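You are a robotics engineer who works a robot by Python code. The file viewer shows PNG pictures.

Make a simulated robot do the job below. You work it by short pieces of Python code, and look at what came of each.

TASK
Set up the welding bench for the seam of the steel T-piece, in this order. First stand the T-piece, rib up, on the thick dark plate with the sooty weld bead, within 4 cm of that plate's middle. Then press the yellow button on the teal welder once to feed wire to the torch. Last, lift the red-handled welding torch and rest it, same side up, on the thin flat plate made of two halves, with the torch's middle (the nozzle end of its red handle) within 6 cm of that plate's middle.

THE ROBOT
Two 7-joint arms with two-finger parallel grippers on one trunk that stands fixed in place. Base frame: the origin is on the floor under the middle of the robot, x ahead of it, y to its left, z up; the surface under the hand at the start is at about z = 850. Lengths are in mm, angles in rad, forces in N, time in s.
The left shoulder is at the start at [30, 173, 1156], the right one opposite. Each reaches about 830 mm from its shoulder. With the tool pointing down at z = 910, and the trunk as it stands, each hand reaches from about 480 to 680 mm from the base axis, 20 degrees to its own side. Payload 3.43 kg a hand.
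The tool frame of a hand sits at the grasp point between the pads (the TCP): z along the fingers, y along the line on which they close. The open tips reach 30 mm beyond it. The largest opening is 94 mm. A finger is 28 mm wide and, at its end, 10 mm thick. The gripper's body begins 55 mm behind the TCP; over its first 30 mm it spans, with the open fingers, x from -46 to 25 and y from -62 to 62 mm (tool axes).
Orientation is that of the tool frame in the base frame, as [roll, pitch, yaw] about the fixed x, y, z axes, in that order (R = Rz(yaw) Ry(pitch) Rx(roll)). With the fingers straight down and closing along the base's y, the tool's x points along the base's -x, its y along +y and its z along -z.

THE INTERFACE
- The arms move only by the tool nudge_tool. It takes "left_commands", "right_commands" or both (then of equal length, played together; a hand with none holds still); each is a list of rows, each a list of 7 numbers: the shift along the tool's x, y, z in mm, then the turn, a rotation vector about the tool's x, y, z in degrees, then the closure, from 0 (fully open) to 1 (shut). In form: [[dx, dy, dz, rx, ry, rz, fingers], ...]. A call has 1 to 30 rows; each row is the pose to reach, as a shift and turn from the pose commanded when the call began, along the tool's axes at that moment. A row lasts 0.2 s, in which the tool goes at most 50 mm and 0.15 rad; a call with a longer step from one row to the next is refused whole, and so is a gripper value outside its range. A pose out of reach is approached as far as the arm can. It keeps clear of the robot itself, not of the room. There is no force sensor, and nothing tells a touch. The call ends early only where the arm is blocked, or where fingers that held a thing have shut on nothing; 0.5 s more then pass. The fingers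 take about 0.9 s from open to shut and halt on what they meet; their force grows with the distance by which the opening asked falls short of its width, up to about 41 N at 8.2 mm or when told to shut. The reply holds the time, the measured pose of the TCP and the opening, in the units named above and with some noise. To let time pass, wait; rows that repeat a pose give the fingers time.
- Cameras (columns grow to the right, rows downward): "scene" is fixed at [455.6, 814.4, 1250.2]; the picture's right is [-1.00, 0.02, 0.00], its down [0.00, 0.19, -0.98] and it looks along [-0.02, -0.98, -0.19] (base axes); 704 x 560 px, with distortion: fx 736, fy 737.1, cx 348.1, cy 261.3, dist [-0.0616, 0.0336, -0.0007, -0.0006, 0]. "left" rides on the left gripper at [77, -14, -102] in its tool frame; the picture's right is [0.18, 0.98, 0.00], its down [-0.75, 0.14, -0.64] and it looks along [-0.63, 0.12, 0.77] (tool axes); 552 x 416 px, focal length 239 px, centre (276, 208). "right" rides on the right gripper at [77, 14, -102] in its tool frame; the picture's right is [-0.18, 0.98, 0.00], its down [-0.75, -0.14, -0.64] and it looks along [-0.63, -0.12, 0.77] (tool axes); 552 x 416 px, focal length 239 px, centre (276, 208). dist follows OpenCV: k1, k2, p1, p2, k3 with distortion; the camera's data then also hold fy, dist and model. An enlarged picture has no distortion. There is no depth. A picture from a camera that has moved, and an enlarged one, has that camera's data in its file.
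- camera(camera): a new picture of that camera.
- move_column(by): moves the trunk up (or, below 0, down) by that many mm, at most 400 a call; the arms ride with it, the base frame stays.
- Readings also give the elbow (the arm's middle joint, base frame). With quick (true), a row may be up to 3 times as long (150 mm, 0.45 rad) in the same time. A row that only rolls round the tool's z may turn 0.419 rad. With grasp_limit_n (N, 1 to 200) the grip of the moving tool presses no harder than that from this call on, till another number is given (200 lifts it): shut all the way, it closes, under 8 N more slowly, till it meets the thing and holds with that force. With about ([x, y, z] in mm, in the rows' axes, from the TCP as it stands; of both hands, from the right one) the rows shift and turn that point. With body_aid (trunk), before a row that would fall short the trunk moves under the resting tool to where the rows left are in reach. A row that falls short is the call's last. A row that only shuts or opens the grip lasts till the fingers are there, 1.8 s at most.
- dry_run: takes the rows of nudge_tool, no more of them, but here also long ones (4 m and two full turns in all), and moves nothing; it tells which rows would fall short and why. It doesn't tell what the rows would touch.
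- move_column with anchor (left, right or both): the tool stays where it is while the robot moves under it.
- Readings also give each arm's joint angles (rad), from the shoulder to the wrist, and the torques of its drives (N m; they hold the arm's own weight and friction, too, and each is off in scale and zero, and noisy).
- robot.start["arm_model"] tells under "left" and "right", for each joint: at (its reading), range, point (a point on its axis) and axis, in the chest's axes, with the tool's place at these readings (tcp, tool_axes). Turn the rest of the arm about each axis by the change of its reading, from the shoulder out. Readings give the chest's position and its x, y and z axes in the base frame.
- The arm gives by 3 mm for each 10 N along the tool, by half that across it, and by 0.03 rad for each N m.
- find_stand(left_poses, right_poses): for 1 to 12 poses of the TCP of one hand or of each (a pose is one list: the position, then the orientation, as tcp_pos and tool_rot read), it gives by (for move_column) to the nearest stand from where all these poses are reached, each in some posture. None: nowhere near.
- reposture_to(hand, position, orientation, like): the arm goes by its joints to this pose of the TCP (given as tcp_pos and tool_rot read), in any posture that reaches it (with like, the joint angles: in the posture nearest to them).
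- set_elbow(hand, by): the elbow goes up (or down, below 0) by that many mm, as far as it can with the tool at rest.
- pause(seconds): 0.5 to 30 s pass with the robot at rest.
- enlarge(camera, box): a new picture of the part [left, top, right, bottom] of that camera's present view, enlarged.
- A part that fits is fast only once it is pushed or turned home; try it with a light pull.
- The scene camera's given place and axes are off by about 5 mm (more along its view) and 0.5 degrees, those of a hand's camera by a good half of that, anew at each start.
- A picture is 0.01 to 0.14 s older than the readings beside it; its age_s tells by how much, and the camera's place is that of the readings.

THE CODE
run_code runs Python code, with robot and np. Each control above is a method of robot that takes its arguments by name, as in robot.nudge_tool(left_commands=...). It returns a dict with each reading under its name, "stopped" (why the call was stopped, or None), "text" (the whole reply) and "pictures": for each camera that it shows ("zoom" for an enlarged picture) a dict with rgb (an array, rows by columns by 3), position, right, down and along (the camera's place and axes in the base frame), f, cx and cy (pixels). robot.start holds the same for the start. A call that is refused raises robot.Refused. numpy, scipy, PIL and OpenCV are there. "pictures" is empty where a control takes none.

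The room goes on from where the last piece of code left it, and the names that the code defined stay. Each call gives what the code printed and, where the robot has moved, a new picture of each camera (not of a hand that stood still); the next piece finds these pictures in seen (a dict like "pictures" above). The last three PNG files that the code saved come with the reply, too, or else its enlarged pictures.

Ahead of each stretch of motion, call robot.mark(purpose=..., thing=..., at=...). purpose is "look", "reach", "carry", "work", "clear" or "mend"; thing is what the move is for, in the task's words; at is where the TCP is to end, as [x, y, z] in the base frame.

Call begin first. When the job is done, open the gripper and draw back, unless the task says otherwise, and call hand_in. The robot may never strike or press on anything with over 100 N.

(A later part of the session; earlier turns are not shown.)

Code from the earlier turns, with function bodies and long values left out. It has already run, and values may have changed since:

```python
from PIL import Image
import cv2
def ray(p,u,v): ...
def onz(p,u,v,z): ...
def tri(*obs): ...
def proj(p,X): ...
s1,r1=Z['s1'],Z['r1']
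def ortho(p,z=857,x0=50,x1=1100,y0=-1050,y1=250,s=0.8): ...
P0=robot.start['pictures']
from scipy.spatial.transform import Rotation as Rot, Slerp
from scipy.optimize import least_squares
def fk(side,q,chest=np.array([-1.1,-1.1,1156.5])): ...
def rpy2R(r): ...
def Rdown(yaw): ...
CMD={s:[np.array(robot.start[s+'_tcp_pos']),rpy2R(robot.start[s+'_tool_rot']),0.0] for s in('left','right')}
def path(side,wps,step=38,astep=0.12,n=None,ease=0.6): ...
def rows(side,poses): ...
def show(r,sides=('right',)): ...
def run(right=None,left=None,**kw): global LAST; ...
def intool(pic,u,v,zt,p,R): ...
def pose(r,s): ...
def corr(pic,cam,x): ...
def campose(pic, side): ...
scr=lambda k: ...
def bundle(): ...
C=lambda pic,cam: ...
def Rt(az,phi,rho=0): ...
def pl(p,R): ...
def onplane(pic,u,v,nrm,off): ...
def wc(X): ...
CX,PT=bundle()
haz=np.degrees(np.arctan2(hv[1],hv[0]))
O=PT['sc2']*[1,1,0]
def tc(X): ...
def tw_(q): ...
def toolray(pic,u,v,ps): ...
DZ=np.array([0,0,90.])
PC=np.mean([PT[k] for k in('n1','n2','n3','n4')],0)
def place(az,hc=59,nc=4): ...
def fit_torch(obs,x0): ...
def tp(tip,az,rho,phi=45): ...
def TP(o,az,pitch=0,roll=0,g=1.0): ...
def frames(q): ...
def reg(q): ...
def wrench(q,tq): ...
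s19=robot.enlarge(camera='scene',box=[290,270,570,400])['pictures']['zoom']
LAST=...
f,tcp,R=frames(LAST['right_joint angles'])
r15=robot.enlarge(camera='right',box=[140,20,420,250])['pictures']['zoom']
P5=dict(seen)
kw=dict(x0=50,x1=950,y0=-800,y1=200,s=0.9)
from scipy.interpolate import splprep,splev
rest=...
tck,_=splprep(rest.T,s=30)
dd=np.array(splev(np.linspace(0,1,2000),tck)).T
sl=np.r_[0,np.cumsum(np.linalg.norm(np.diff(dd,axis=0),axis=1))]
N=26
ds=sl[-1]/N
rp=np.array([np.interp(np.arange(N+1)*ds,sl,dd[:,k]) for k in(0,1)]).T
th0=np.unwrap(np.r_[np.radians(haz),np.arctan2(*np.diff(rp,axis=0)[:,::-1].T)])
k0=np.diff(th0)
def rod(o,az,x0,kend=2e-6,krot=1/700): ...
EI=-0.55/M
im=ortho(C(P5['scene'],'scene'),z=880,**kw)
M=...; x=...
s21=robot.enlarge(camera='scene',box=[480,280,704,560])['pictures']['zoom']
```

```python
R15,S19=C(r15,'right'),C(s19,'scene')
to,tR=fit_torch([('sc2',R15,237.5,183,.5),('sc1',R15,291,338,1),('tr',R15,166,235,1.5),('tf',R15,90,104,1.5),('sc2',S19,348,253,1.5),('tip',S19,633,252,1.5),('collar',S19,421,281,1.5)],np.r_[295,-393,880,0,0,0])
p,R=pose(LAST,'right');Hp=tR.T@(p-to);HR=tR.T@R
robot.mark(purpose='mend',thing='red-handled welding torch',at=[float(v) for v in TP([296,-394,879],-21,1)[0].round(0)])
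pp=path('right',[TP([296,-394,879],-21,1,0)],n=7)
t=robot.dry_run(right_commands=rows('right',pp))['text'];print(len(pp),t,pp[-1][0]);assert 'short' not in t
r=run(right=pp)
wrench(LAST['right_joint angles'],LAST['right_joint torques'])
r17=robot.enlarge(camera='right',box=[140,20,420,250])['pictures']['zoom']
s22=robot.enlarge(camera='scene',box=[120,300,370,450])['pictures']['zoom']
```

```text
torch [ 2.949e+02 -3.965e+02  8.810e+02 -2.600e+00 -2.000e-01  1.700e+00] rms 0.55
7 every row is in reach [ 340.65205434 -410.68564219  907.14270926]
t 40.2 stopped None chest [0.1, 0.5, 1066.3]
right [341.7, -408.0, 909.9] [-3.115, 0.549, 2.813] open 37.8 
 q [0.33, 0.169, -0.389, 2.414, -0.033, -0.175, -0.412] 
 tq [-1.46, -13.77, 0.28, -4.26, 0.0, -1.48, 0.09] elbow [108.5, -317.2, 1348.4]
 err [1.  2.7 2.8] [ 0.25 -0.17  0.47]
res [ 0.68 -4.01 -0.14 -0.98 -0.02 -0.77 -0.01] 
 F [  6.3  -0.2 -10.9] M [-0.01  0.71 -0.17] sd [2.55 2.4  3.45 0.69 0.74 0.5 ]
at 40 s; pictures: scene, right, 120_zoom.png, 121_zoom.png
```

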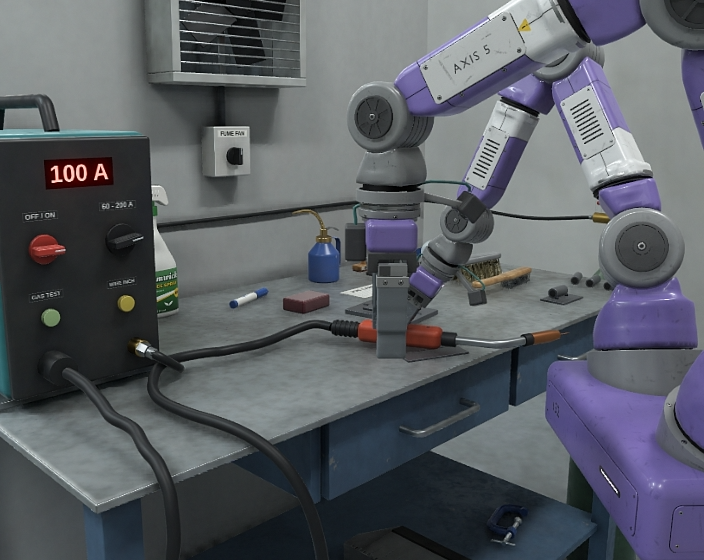

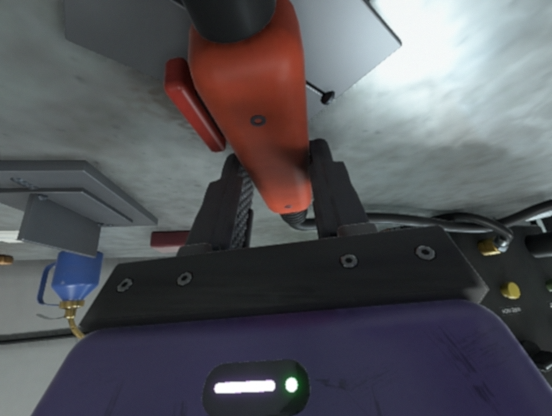

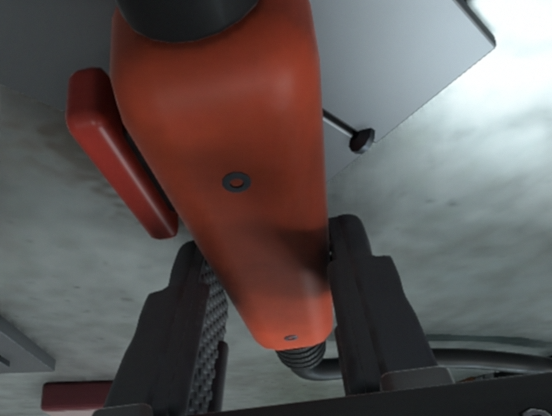

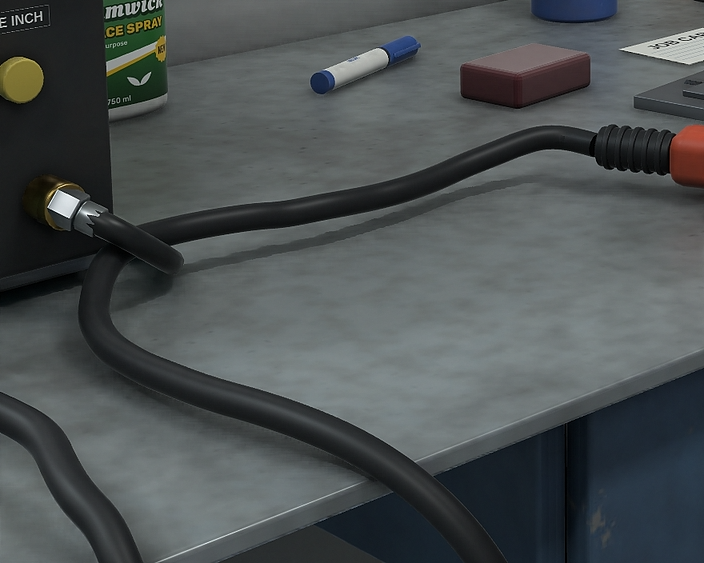

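```python
p,R=pose(LAST,'right');tR=R@HR.T;to=p-tR@Hp
print(to.round(1),Rot.from_matrix(tR).as_euler('ZYX',degrees=True).round(1))
goal=TP([292.5,-390,867.5],-22.5,0.6,-0.3)
robot.mark(purpose='carry',thing='red-handled welding torch',at=[float(v) for v in goal[0].round(0)])
r=run(right=path('right',[goal],n=4))
wrench(LAST['right_joint angles'],LAST['right_joint torques'])
p,R=pose(LAST,'right');tR=R@HR.T;to=p-tR@Hp
print(to.round(1),Rot.from_matrix(tR).as_euler('ZYX',degrees=True).round(1))
r18=robot.enlarge(camera='right',box=[140,20,420,250])['pictures']['zoom']
s23=robot.enlarge(camera='scene',box=[320,295,490,385])['pictures']['zoom']
```

```text
[ 297.  -391.6  881.7] [-20.5   0.9   0.3]
t 41.4 stopped None chest [0.0, 0.8, 1066.5]
right [339.3, -407.2, 902.2] [-3.114, 0.551, 2.787] open 37.8 
 q [0.319, 0.187, -0.401, 2.426, -0.007, -0.208, -0.41] 
 tq [-0.38, -7.08, -1.1, 1.67, 0.3, 1.17, 0.02] elbow [111.5, -317.8, 1343.4]
 err [2.7 0.4 6.2] [ 0.58 -0.01  0.45]
res [ 1.8   2.74 -1.48  4.81  0.29  1.88 -0.08] 
 F [ 7.3 -6.1  2.9] M [ 1.03 -0.96  0.73] sd [2.5  2.25 3.5  0.6  0.67 0.43]
[ 295.1 -389.6  873.9] [-22.    0.8   0.2]
at 41 s; pictures: scene, right, 124_zoom.png, 125_zoom.png
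```

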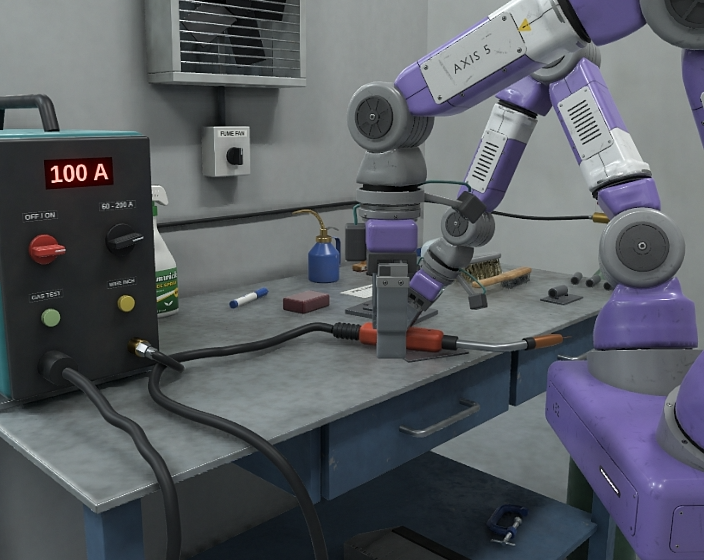

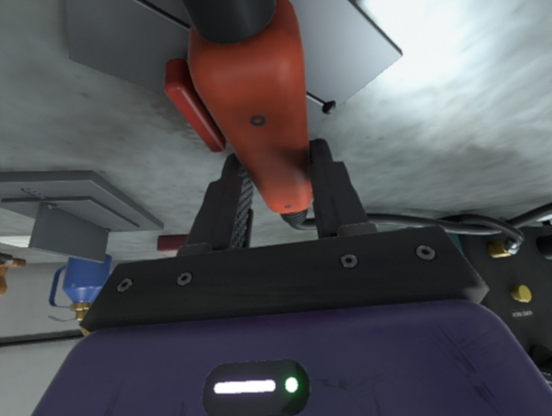

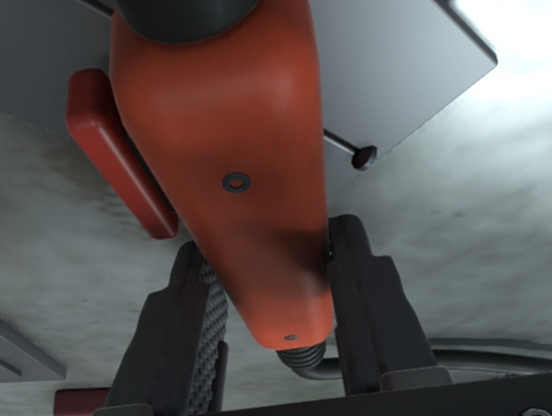

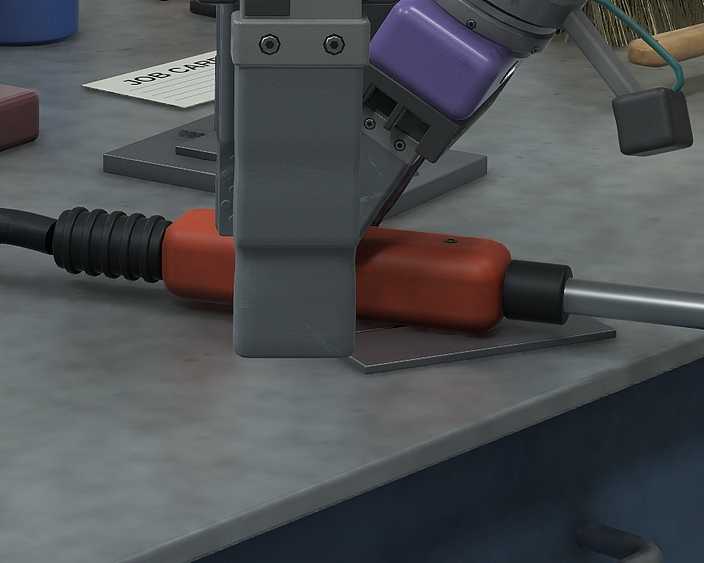

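```python
a,Ra,_=CMD['right']
robot.mark(purpose='clear',thing='red-handled welding torch',at=[305,-395,1020])
r=run(right=[(a+[0,0,2],Ra,0.47),(a+[0,0,3],Ra,0.47),(a+[0,0,3],Ra,0.47)])
wrench(LAST['right_joint angles'],LAST['right_joint torques'])
import time;time.sleep(1.5)
r19=robot.enlarge(camera='right',box=[140,20,420,250])['pictures']['zoom']
s24=robot.enlarge(camera='scene',box=[290,270,570,400])['pictures']['zoom']
```

```text
t 42.2 stopped None chest [-0.3, 0.9, 1066.3]
right [337.0, -406.7, 899.7] [-3.105, 0.553, 2.783] open 50.0 
 q [0.314, 0.197, -0.41, 2.436, 0.003, -0.234, -0.415] 
 tq [-2.52, -9.5, -0.18, -2.09, 0.13, -0.54, 0.02] elbow [115.6, -321.2, 1341.8]
 err [0.4 0.9 0.7] [ 0.13  0.03 -0.05]
res [-0.32  0.34 -0.53  0.95  0.13  0.18 -0.08] 
 F [ 1.6 -2.9 -0.8] M [ 0.9  -0.54  0.56] sd [2.46 2.17 3.54 0.55 0.63 0.39]
at 42 s; pictures: scene, right, 128_zoom.png, 129_zoom.png
```

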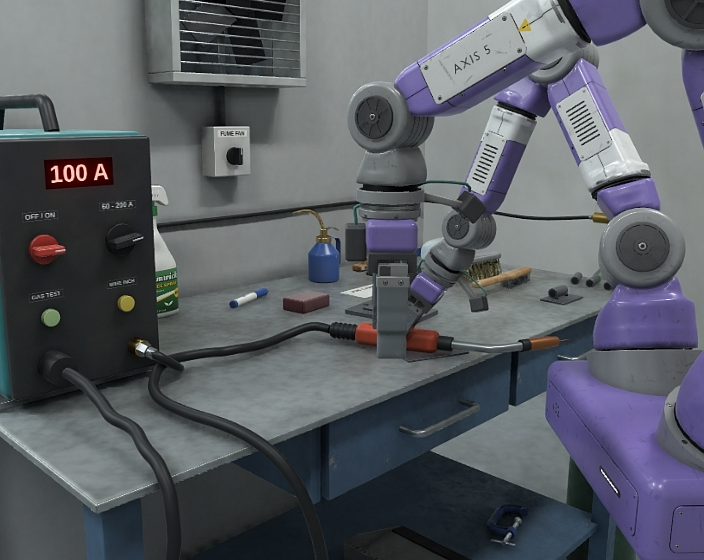

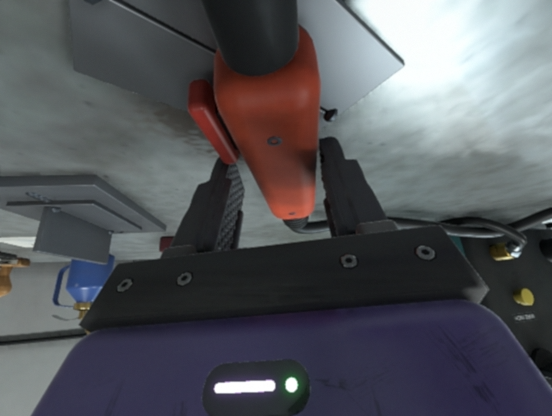

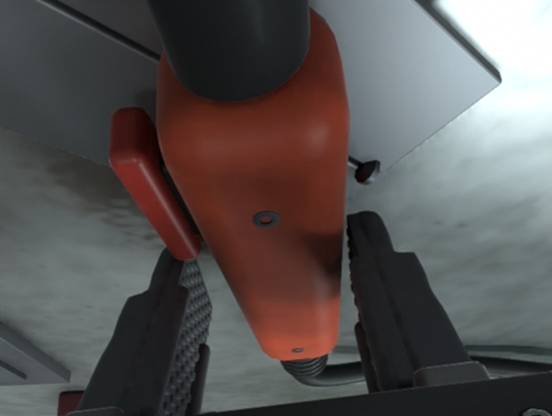

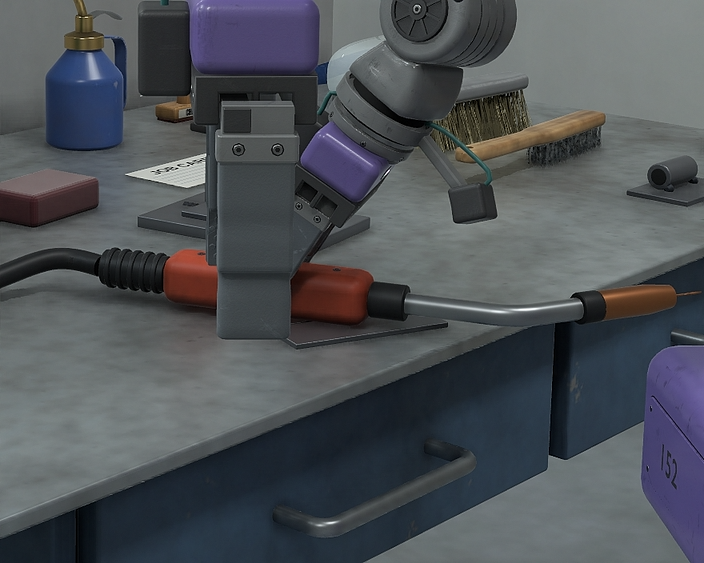

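```python
R19,S24=C(r19,'right'),C(s24,'scene')
to,tR=fit_torch([('sc2',R19,265,218.5,.5),('sc1',R19,297.5,350,.7),('tr',R19,189,256,1.5),('tf',R19,130,145,1.5),('sc2',S24,338,269,1.5),('tip',S24,673,296,1.5),('collar',S24,406,303,1.5)],np.r_[295,-393,880,-20,0,0])
p,R=pose(LAST,'right')
for sy in(-25,25): print(sy,[(tR.T@(p+R@np.array([sx,sy,sz])-to)).round(1) for sx,sz in[(14,30),(-14,30),(14,5)]])
print('plate centre in torch',(tR.T@(PC-to)).round(1),'corners',[(tR.T@(PT[k]-to)).round(0) for k in('n1','n2','n3','n4')])
print('plate corner n2 now',onz(R19,500,82,853.5).round(1),PT['n2'].round(1))
r20=robot.enlarge(camera='right',box=[205,115,355,235])['pictures']['zoom']
s25=robot.enlarge(camera='scene',box=[320,295,490,385])['pictures']['zoom']
```

```text
torch [ 3.054e+02 -3.874e+02  8.742e+02 -2.350e+01  1.000e-01  1.200e+00] rms 0.42
-25 [array([ 41.4, -31.1,  -5.8]), array([ 65.2, -29.6,   8.9]), array([ 28.2, -30.4,  15.4])]
25 [array([39.8, 18.8, -8.4]), array([63.6, 20.3,  6.3]), array([26.6, 19.5, 12.8])]
plate centre in torch [ -2.7 -11.5 -20.6] corners [array([ 66.,   6., -21.]), array([  9.,  58., -22.]), array([-72., -28., -20.]), array([-14., -82., -19.])]
plate corner n2 now [ 339.6 -337.1  853.5] [ 336.6 -337.2  853.1]
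at 42 s; pictures: 131_zoom.png, 132_zoom.png
```

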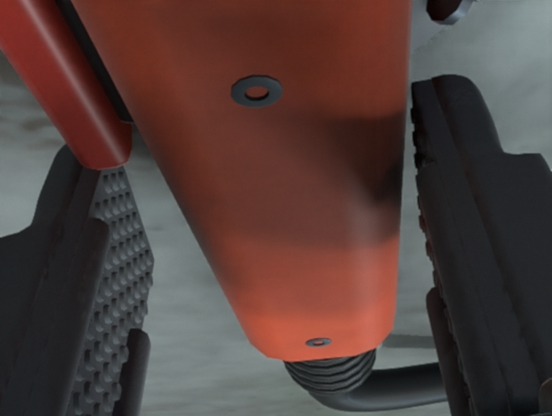

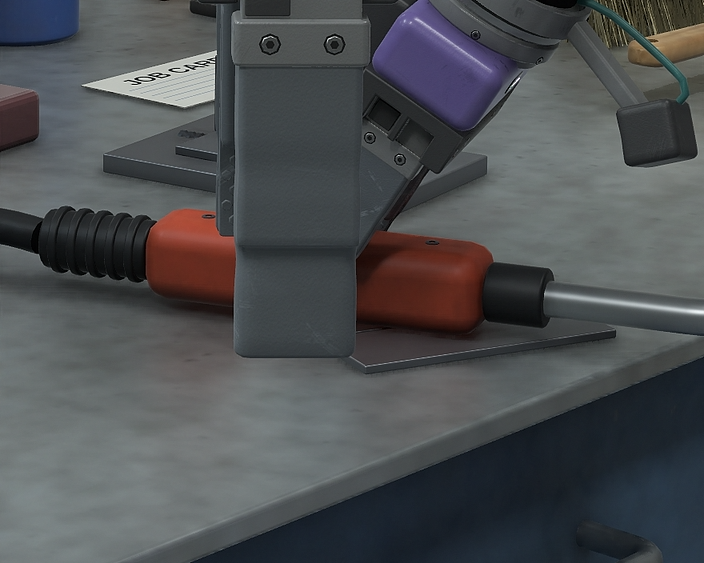

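```python
a,Ra,_=CMD['right']
r=run(right=[(a,Ra,0.22)])
ra=robot.enlarge(camera='right',box=[140,20,420,250])['pictures']['zoom']
r=robot.pause(seconds=2.0);LAST=r;show(r)
rb=robot.enlarge(camera='right',box=[140,20,420,250])['pictures']['zoom']
s26=robot.enlarge(camera='scene',box=[290,270,570,400])['pictures']['zoom']
```

```text
t 43.7 stopped None chest [-0.3, 0.6, 1066.4]
right [338.3, -406.7, 897.4] [-3.105, 0.553, 2.783] open 74.2 
 q [0.325, 0.202, -0.405, 2.435, -0.007, -0.239, -0.408] 
 tq [-2.23, -10.28, 0.31, -3.1, -0.03, -0.89, 0.07] elbow [116.6, -324.1, 1342.4]
 err [ 1.7  0.9 -1.6] [ 0.13  0.03 -0.05]
t 45.7 stopped None chest [-0.4, 0.7, 1066.4]
right [338.2, -406.6, 897.4] [-3.105, 0.554, 2.785] open 74.2 
 q [0.325, 0.202, -0.405, 2.436, -0.007, -0.239, -0.408] 
 tq [-2.37, -10.46, 0.5, -2.96, 0.0, -0.83, 0.06] elbow [116.6, -324.1, 1342.4]
 err [ 1.6  1.  -1.6] [ 0.11 -0.02  0.07]
at 46 s; pictures: scene, right, 134_zoom.png, 136_zoom.png, 137_zoom.png
```

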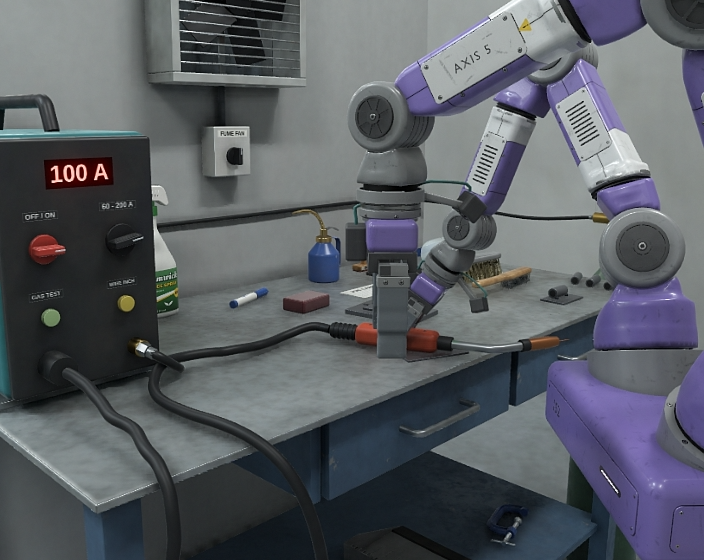

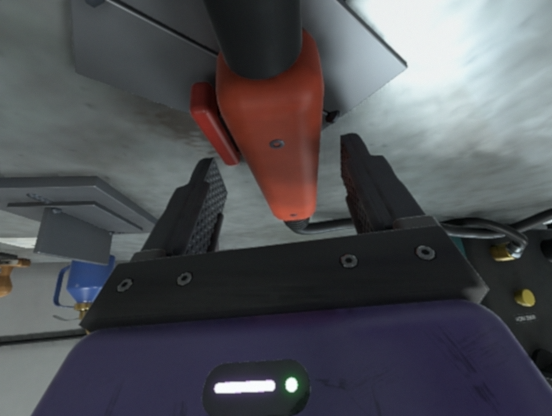

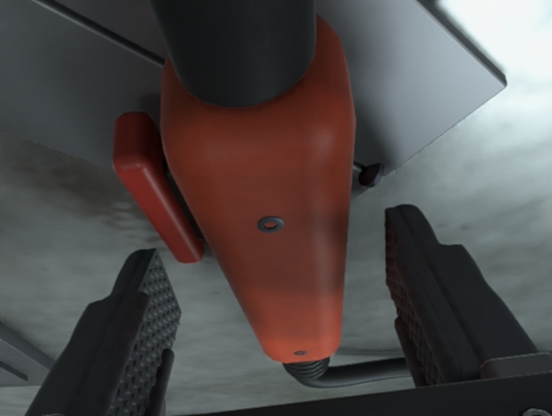

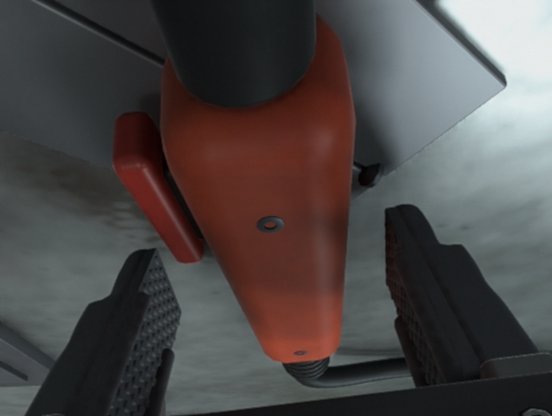

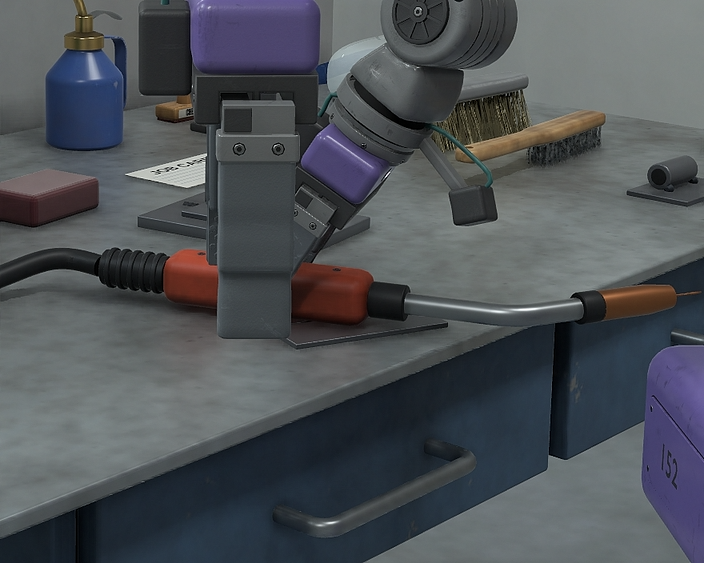

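```python
robot.mark(purpose='clear',thing='red-handled welding torch',at=[338,-407,1047])
r=robot.move_column(by=150);LAST=r
for s in('left','right'): CMD[s][0]=CMD[s][0]+[0,0,150]
show(r,('right','left'))
f1=robot.enlarge(camera='scene',box=[310,265,490,385])['pictures']['zoom']
f2=robot.enlarge(camera='scene',box=[0,120,340,420])['pictures']['zoom']
f3=robot.enlarge(camera='scene',box=[470,300,590,380])['pictures']['zoom']
```

```text
t 48.1 stopped None chest [0.1, -0.5, 1215.4]
right [336.2, -407.0, 1046.8] [-3.105, 0.553, 2.784] open 74.2 
 q [0.346, 0.201, -0.382, 2.436, 0.007, -0.241, -0.424] 
 tq [-2.82, -11.08, 0.04, -2.74, 0.08, -0.71, -0.01] elbow [116.3, -321.3, 1492.0]
 err [-0.4  0.6 -2.2] [0.13 0.03 0.01]
left [398.9, 80.6, 1197.0] [3.141, -0.002, -3.141] open 93.9 
 q [-0.459, 0.339, -0.087, 1.88, -0.337, 1.082, 0.559] 
 tq [-2.55, -9.18, 3.79, -6.44, 0.24, 0.1, 0.06] elbow [156.3, 218.0, 1511.2]
 err [-1.1  0.6  1. ] [-0.    0.11 -0.  ]
at 48 s; pictures: scene, right, left, 140_zoom.png, 141_zoom.png, 142_zoom.png
```

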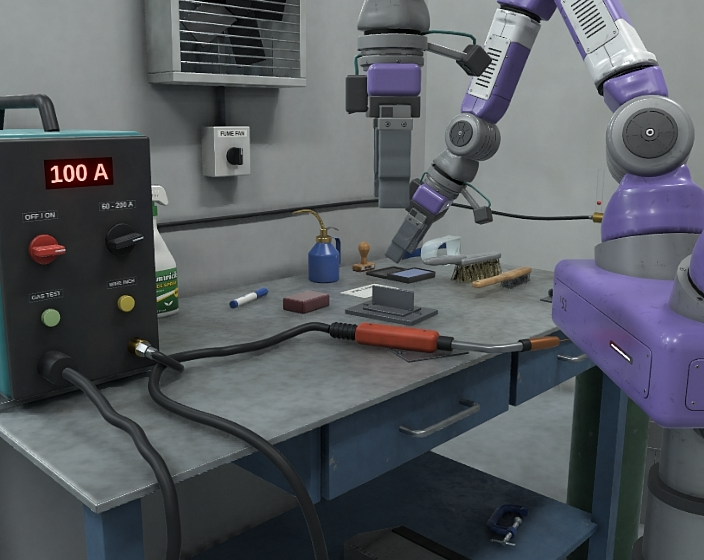

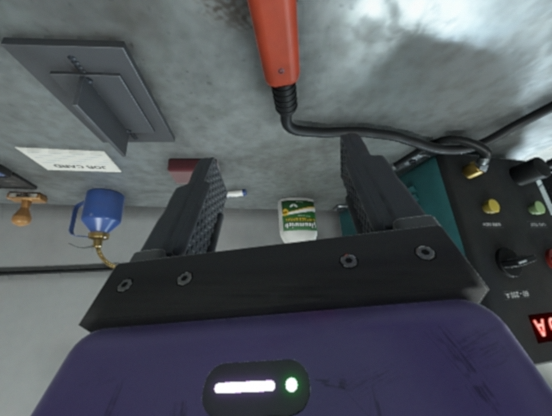

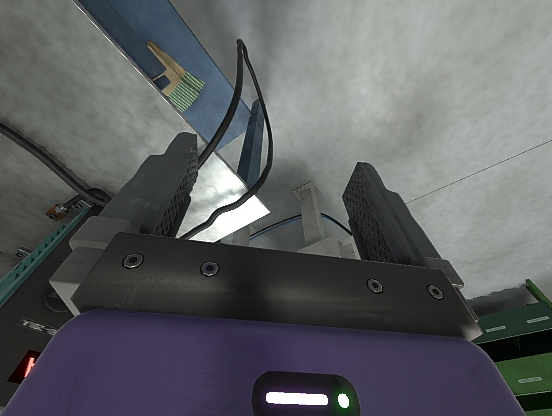

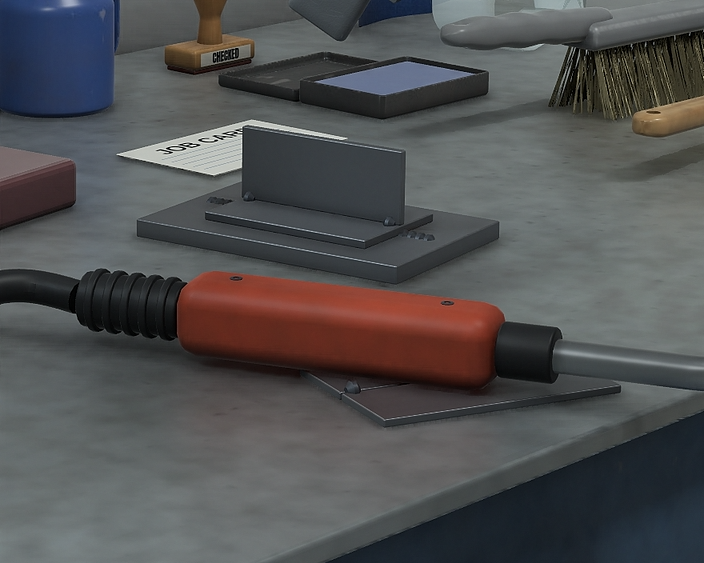

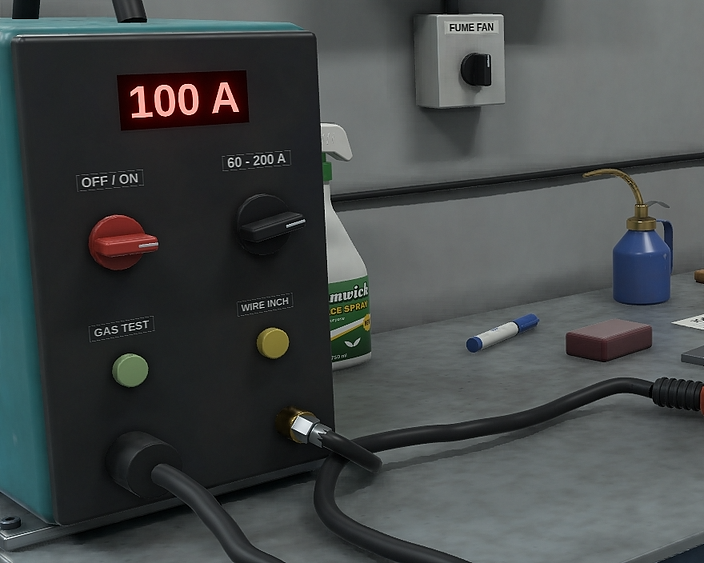

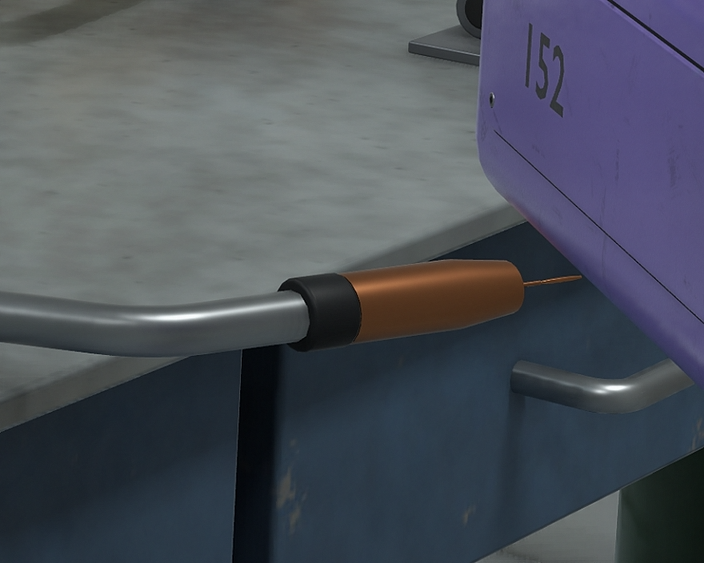

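```python
F1,F3,RF_=C(f1,'scene'),C(f3,'scene'),C(seen['right'],'right')
to,tR=fit_torch([('sc2',F1,447,302,1),('sc1',F1,236,278,1),('collar',F1,558,355,1.5),('tip',F3,521,286,1.5),('sc1',RF_,281,71,1)],np.r_[305,-387,874,-23,0,0])
mid=to+tR@np.array([-28,0,0]);print('torch middle',mid.round(1),'offset',np.linalg.norm((mid-PC)[:2]).round(1))
Tc=(onz(F1,205,213,864)+onz(F1,433,210,864))/2;Kc=(onz(F1,137,222,859)+onz(F1,499,222,859))/2
print('T',Tc.round(1),'plate',Kc.round(1),'offset',np.linalg.norm((Tc-Kc)[:2]).round(1))
print('thin corners now',onz(F1,385,420,853.3).round(1),onz(F1,621,386,853.3).round(1),'before',onz(C(s1,'scene'),424,420,853.3).round(1),onz(C(s1,'scene'),660,386,853.3).round(1))
```

```text
torch [ 3.055e+02 -3.872e+02  8.732e+02 -2.420e+01  4.000e-01  3.000e-01] rms 0.5
torch middle [ 280.  -375.8  873.4] offset 27.8
T [ 344.3 -645.8  864. ] plate [ 345.  -642.9  859. ] offset 3.0
thin corners now [ 336.9 -336.9  853.3] [ 227.9 -384.2  853.3] before [ 336.9 -337.2  853.3] [ 228.  -384.5  853.3]
at 48 s; pictures: none, as the robot has not moved
```

Request:
hand_in()

```text
Handed in.
```

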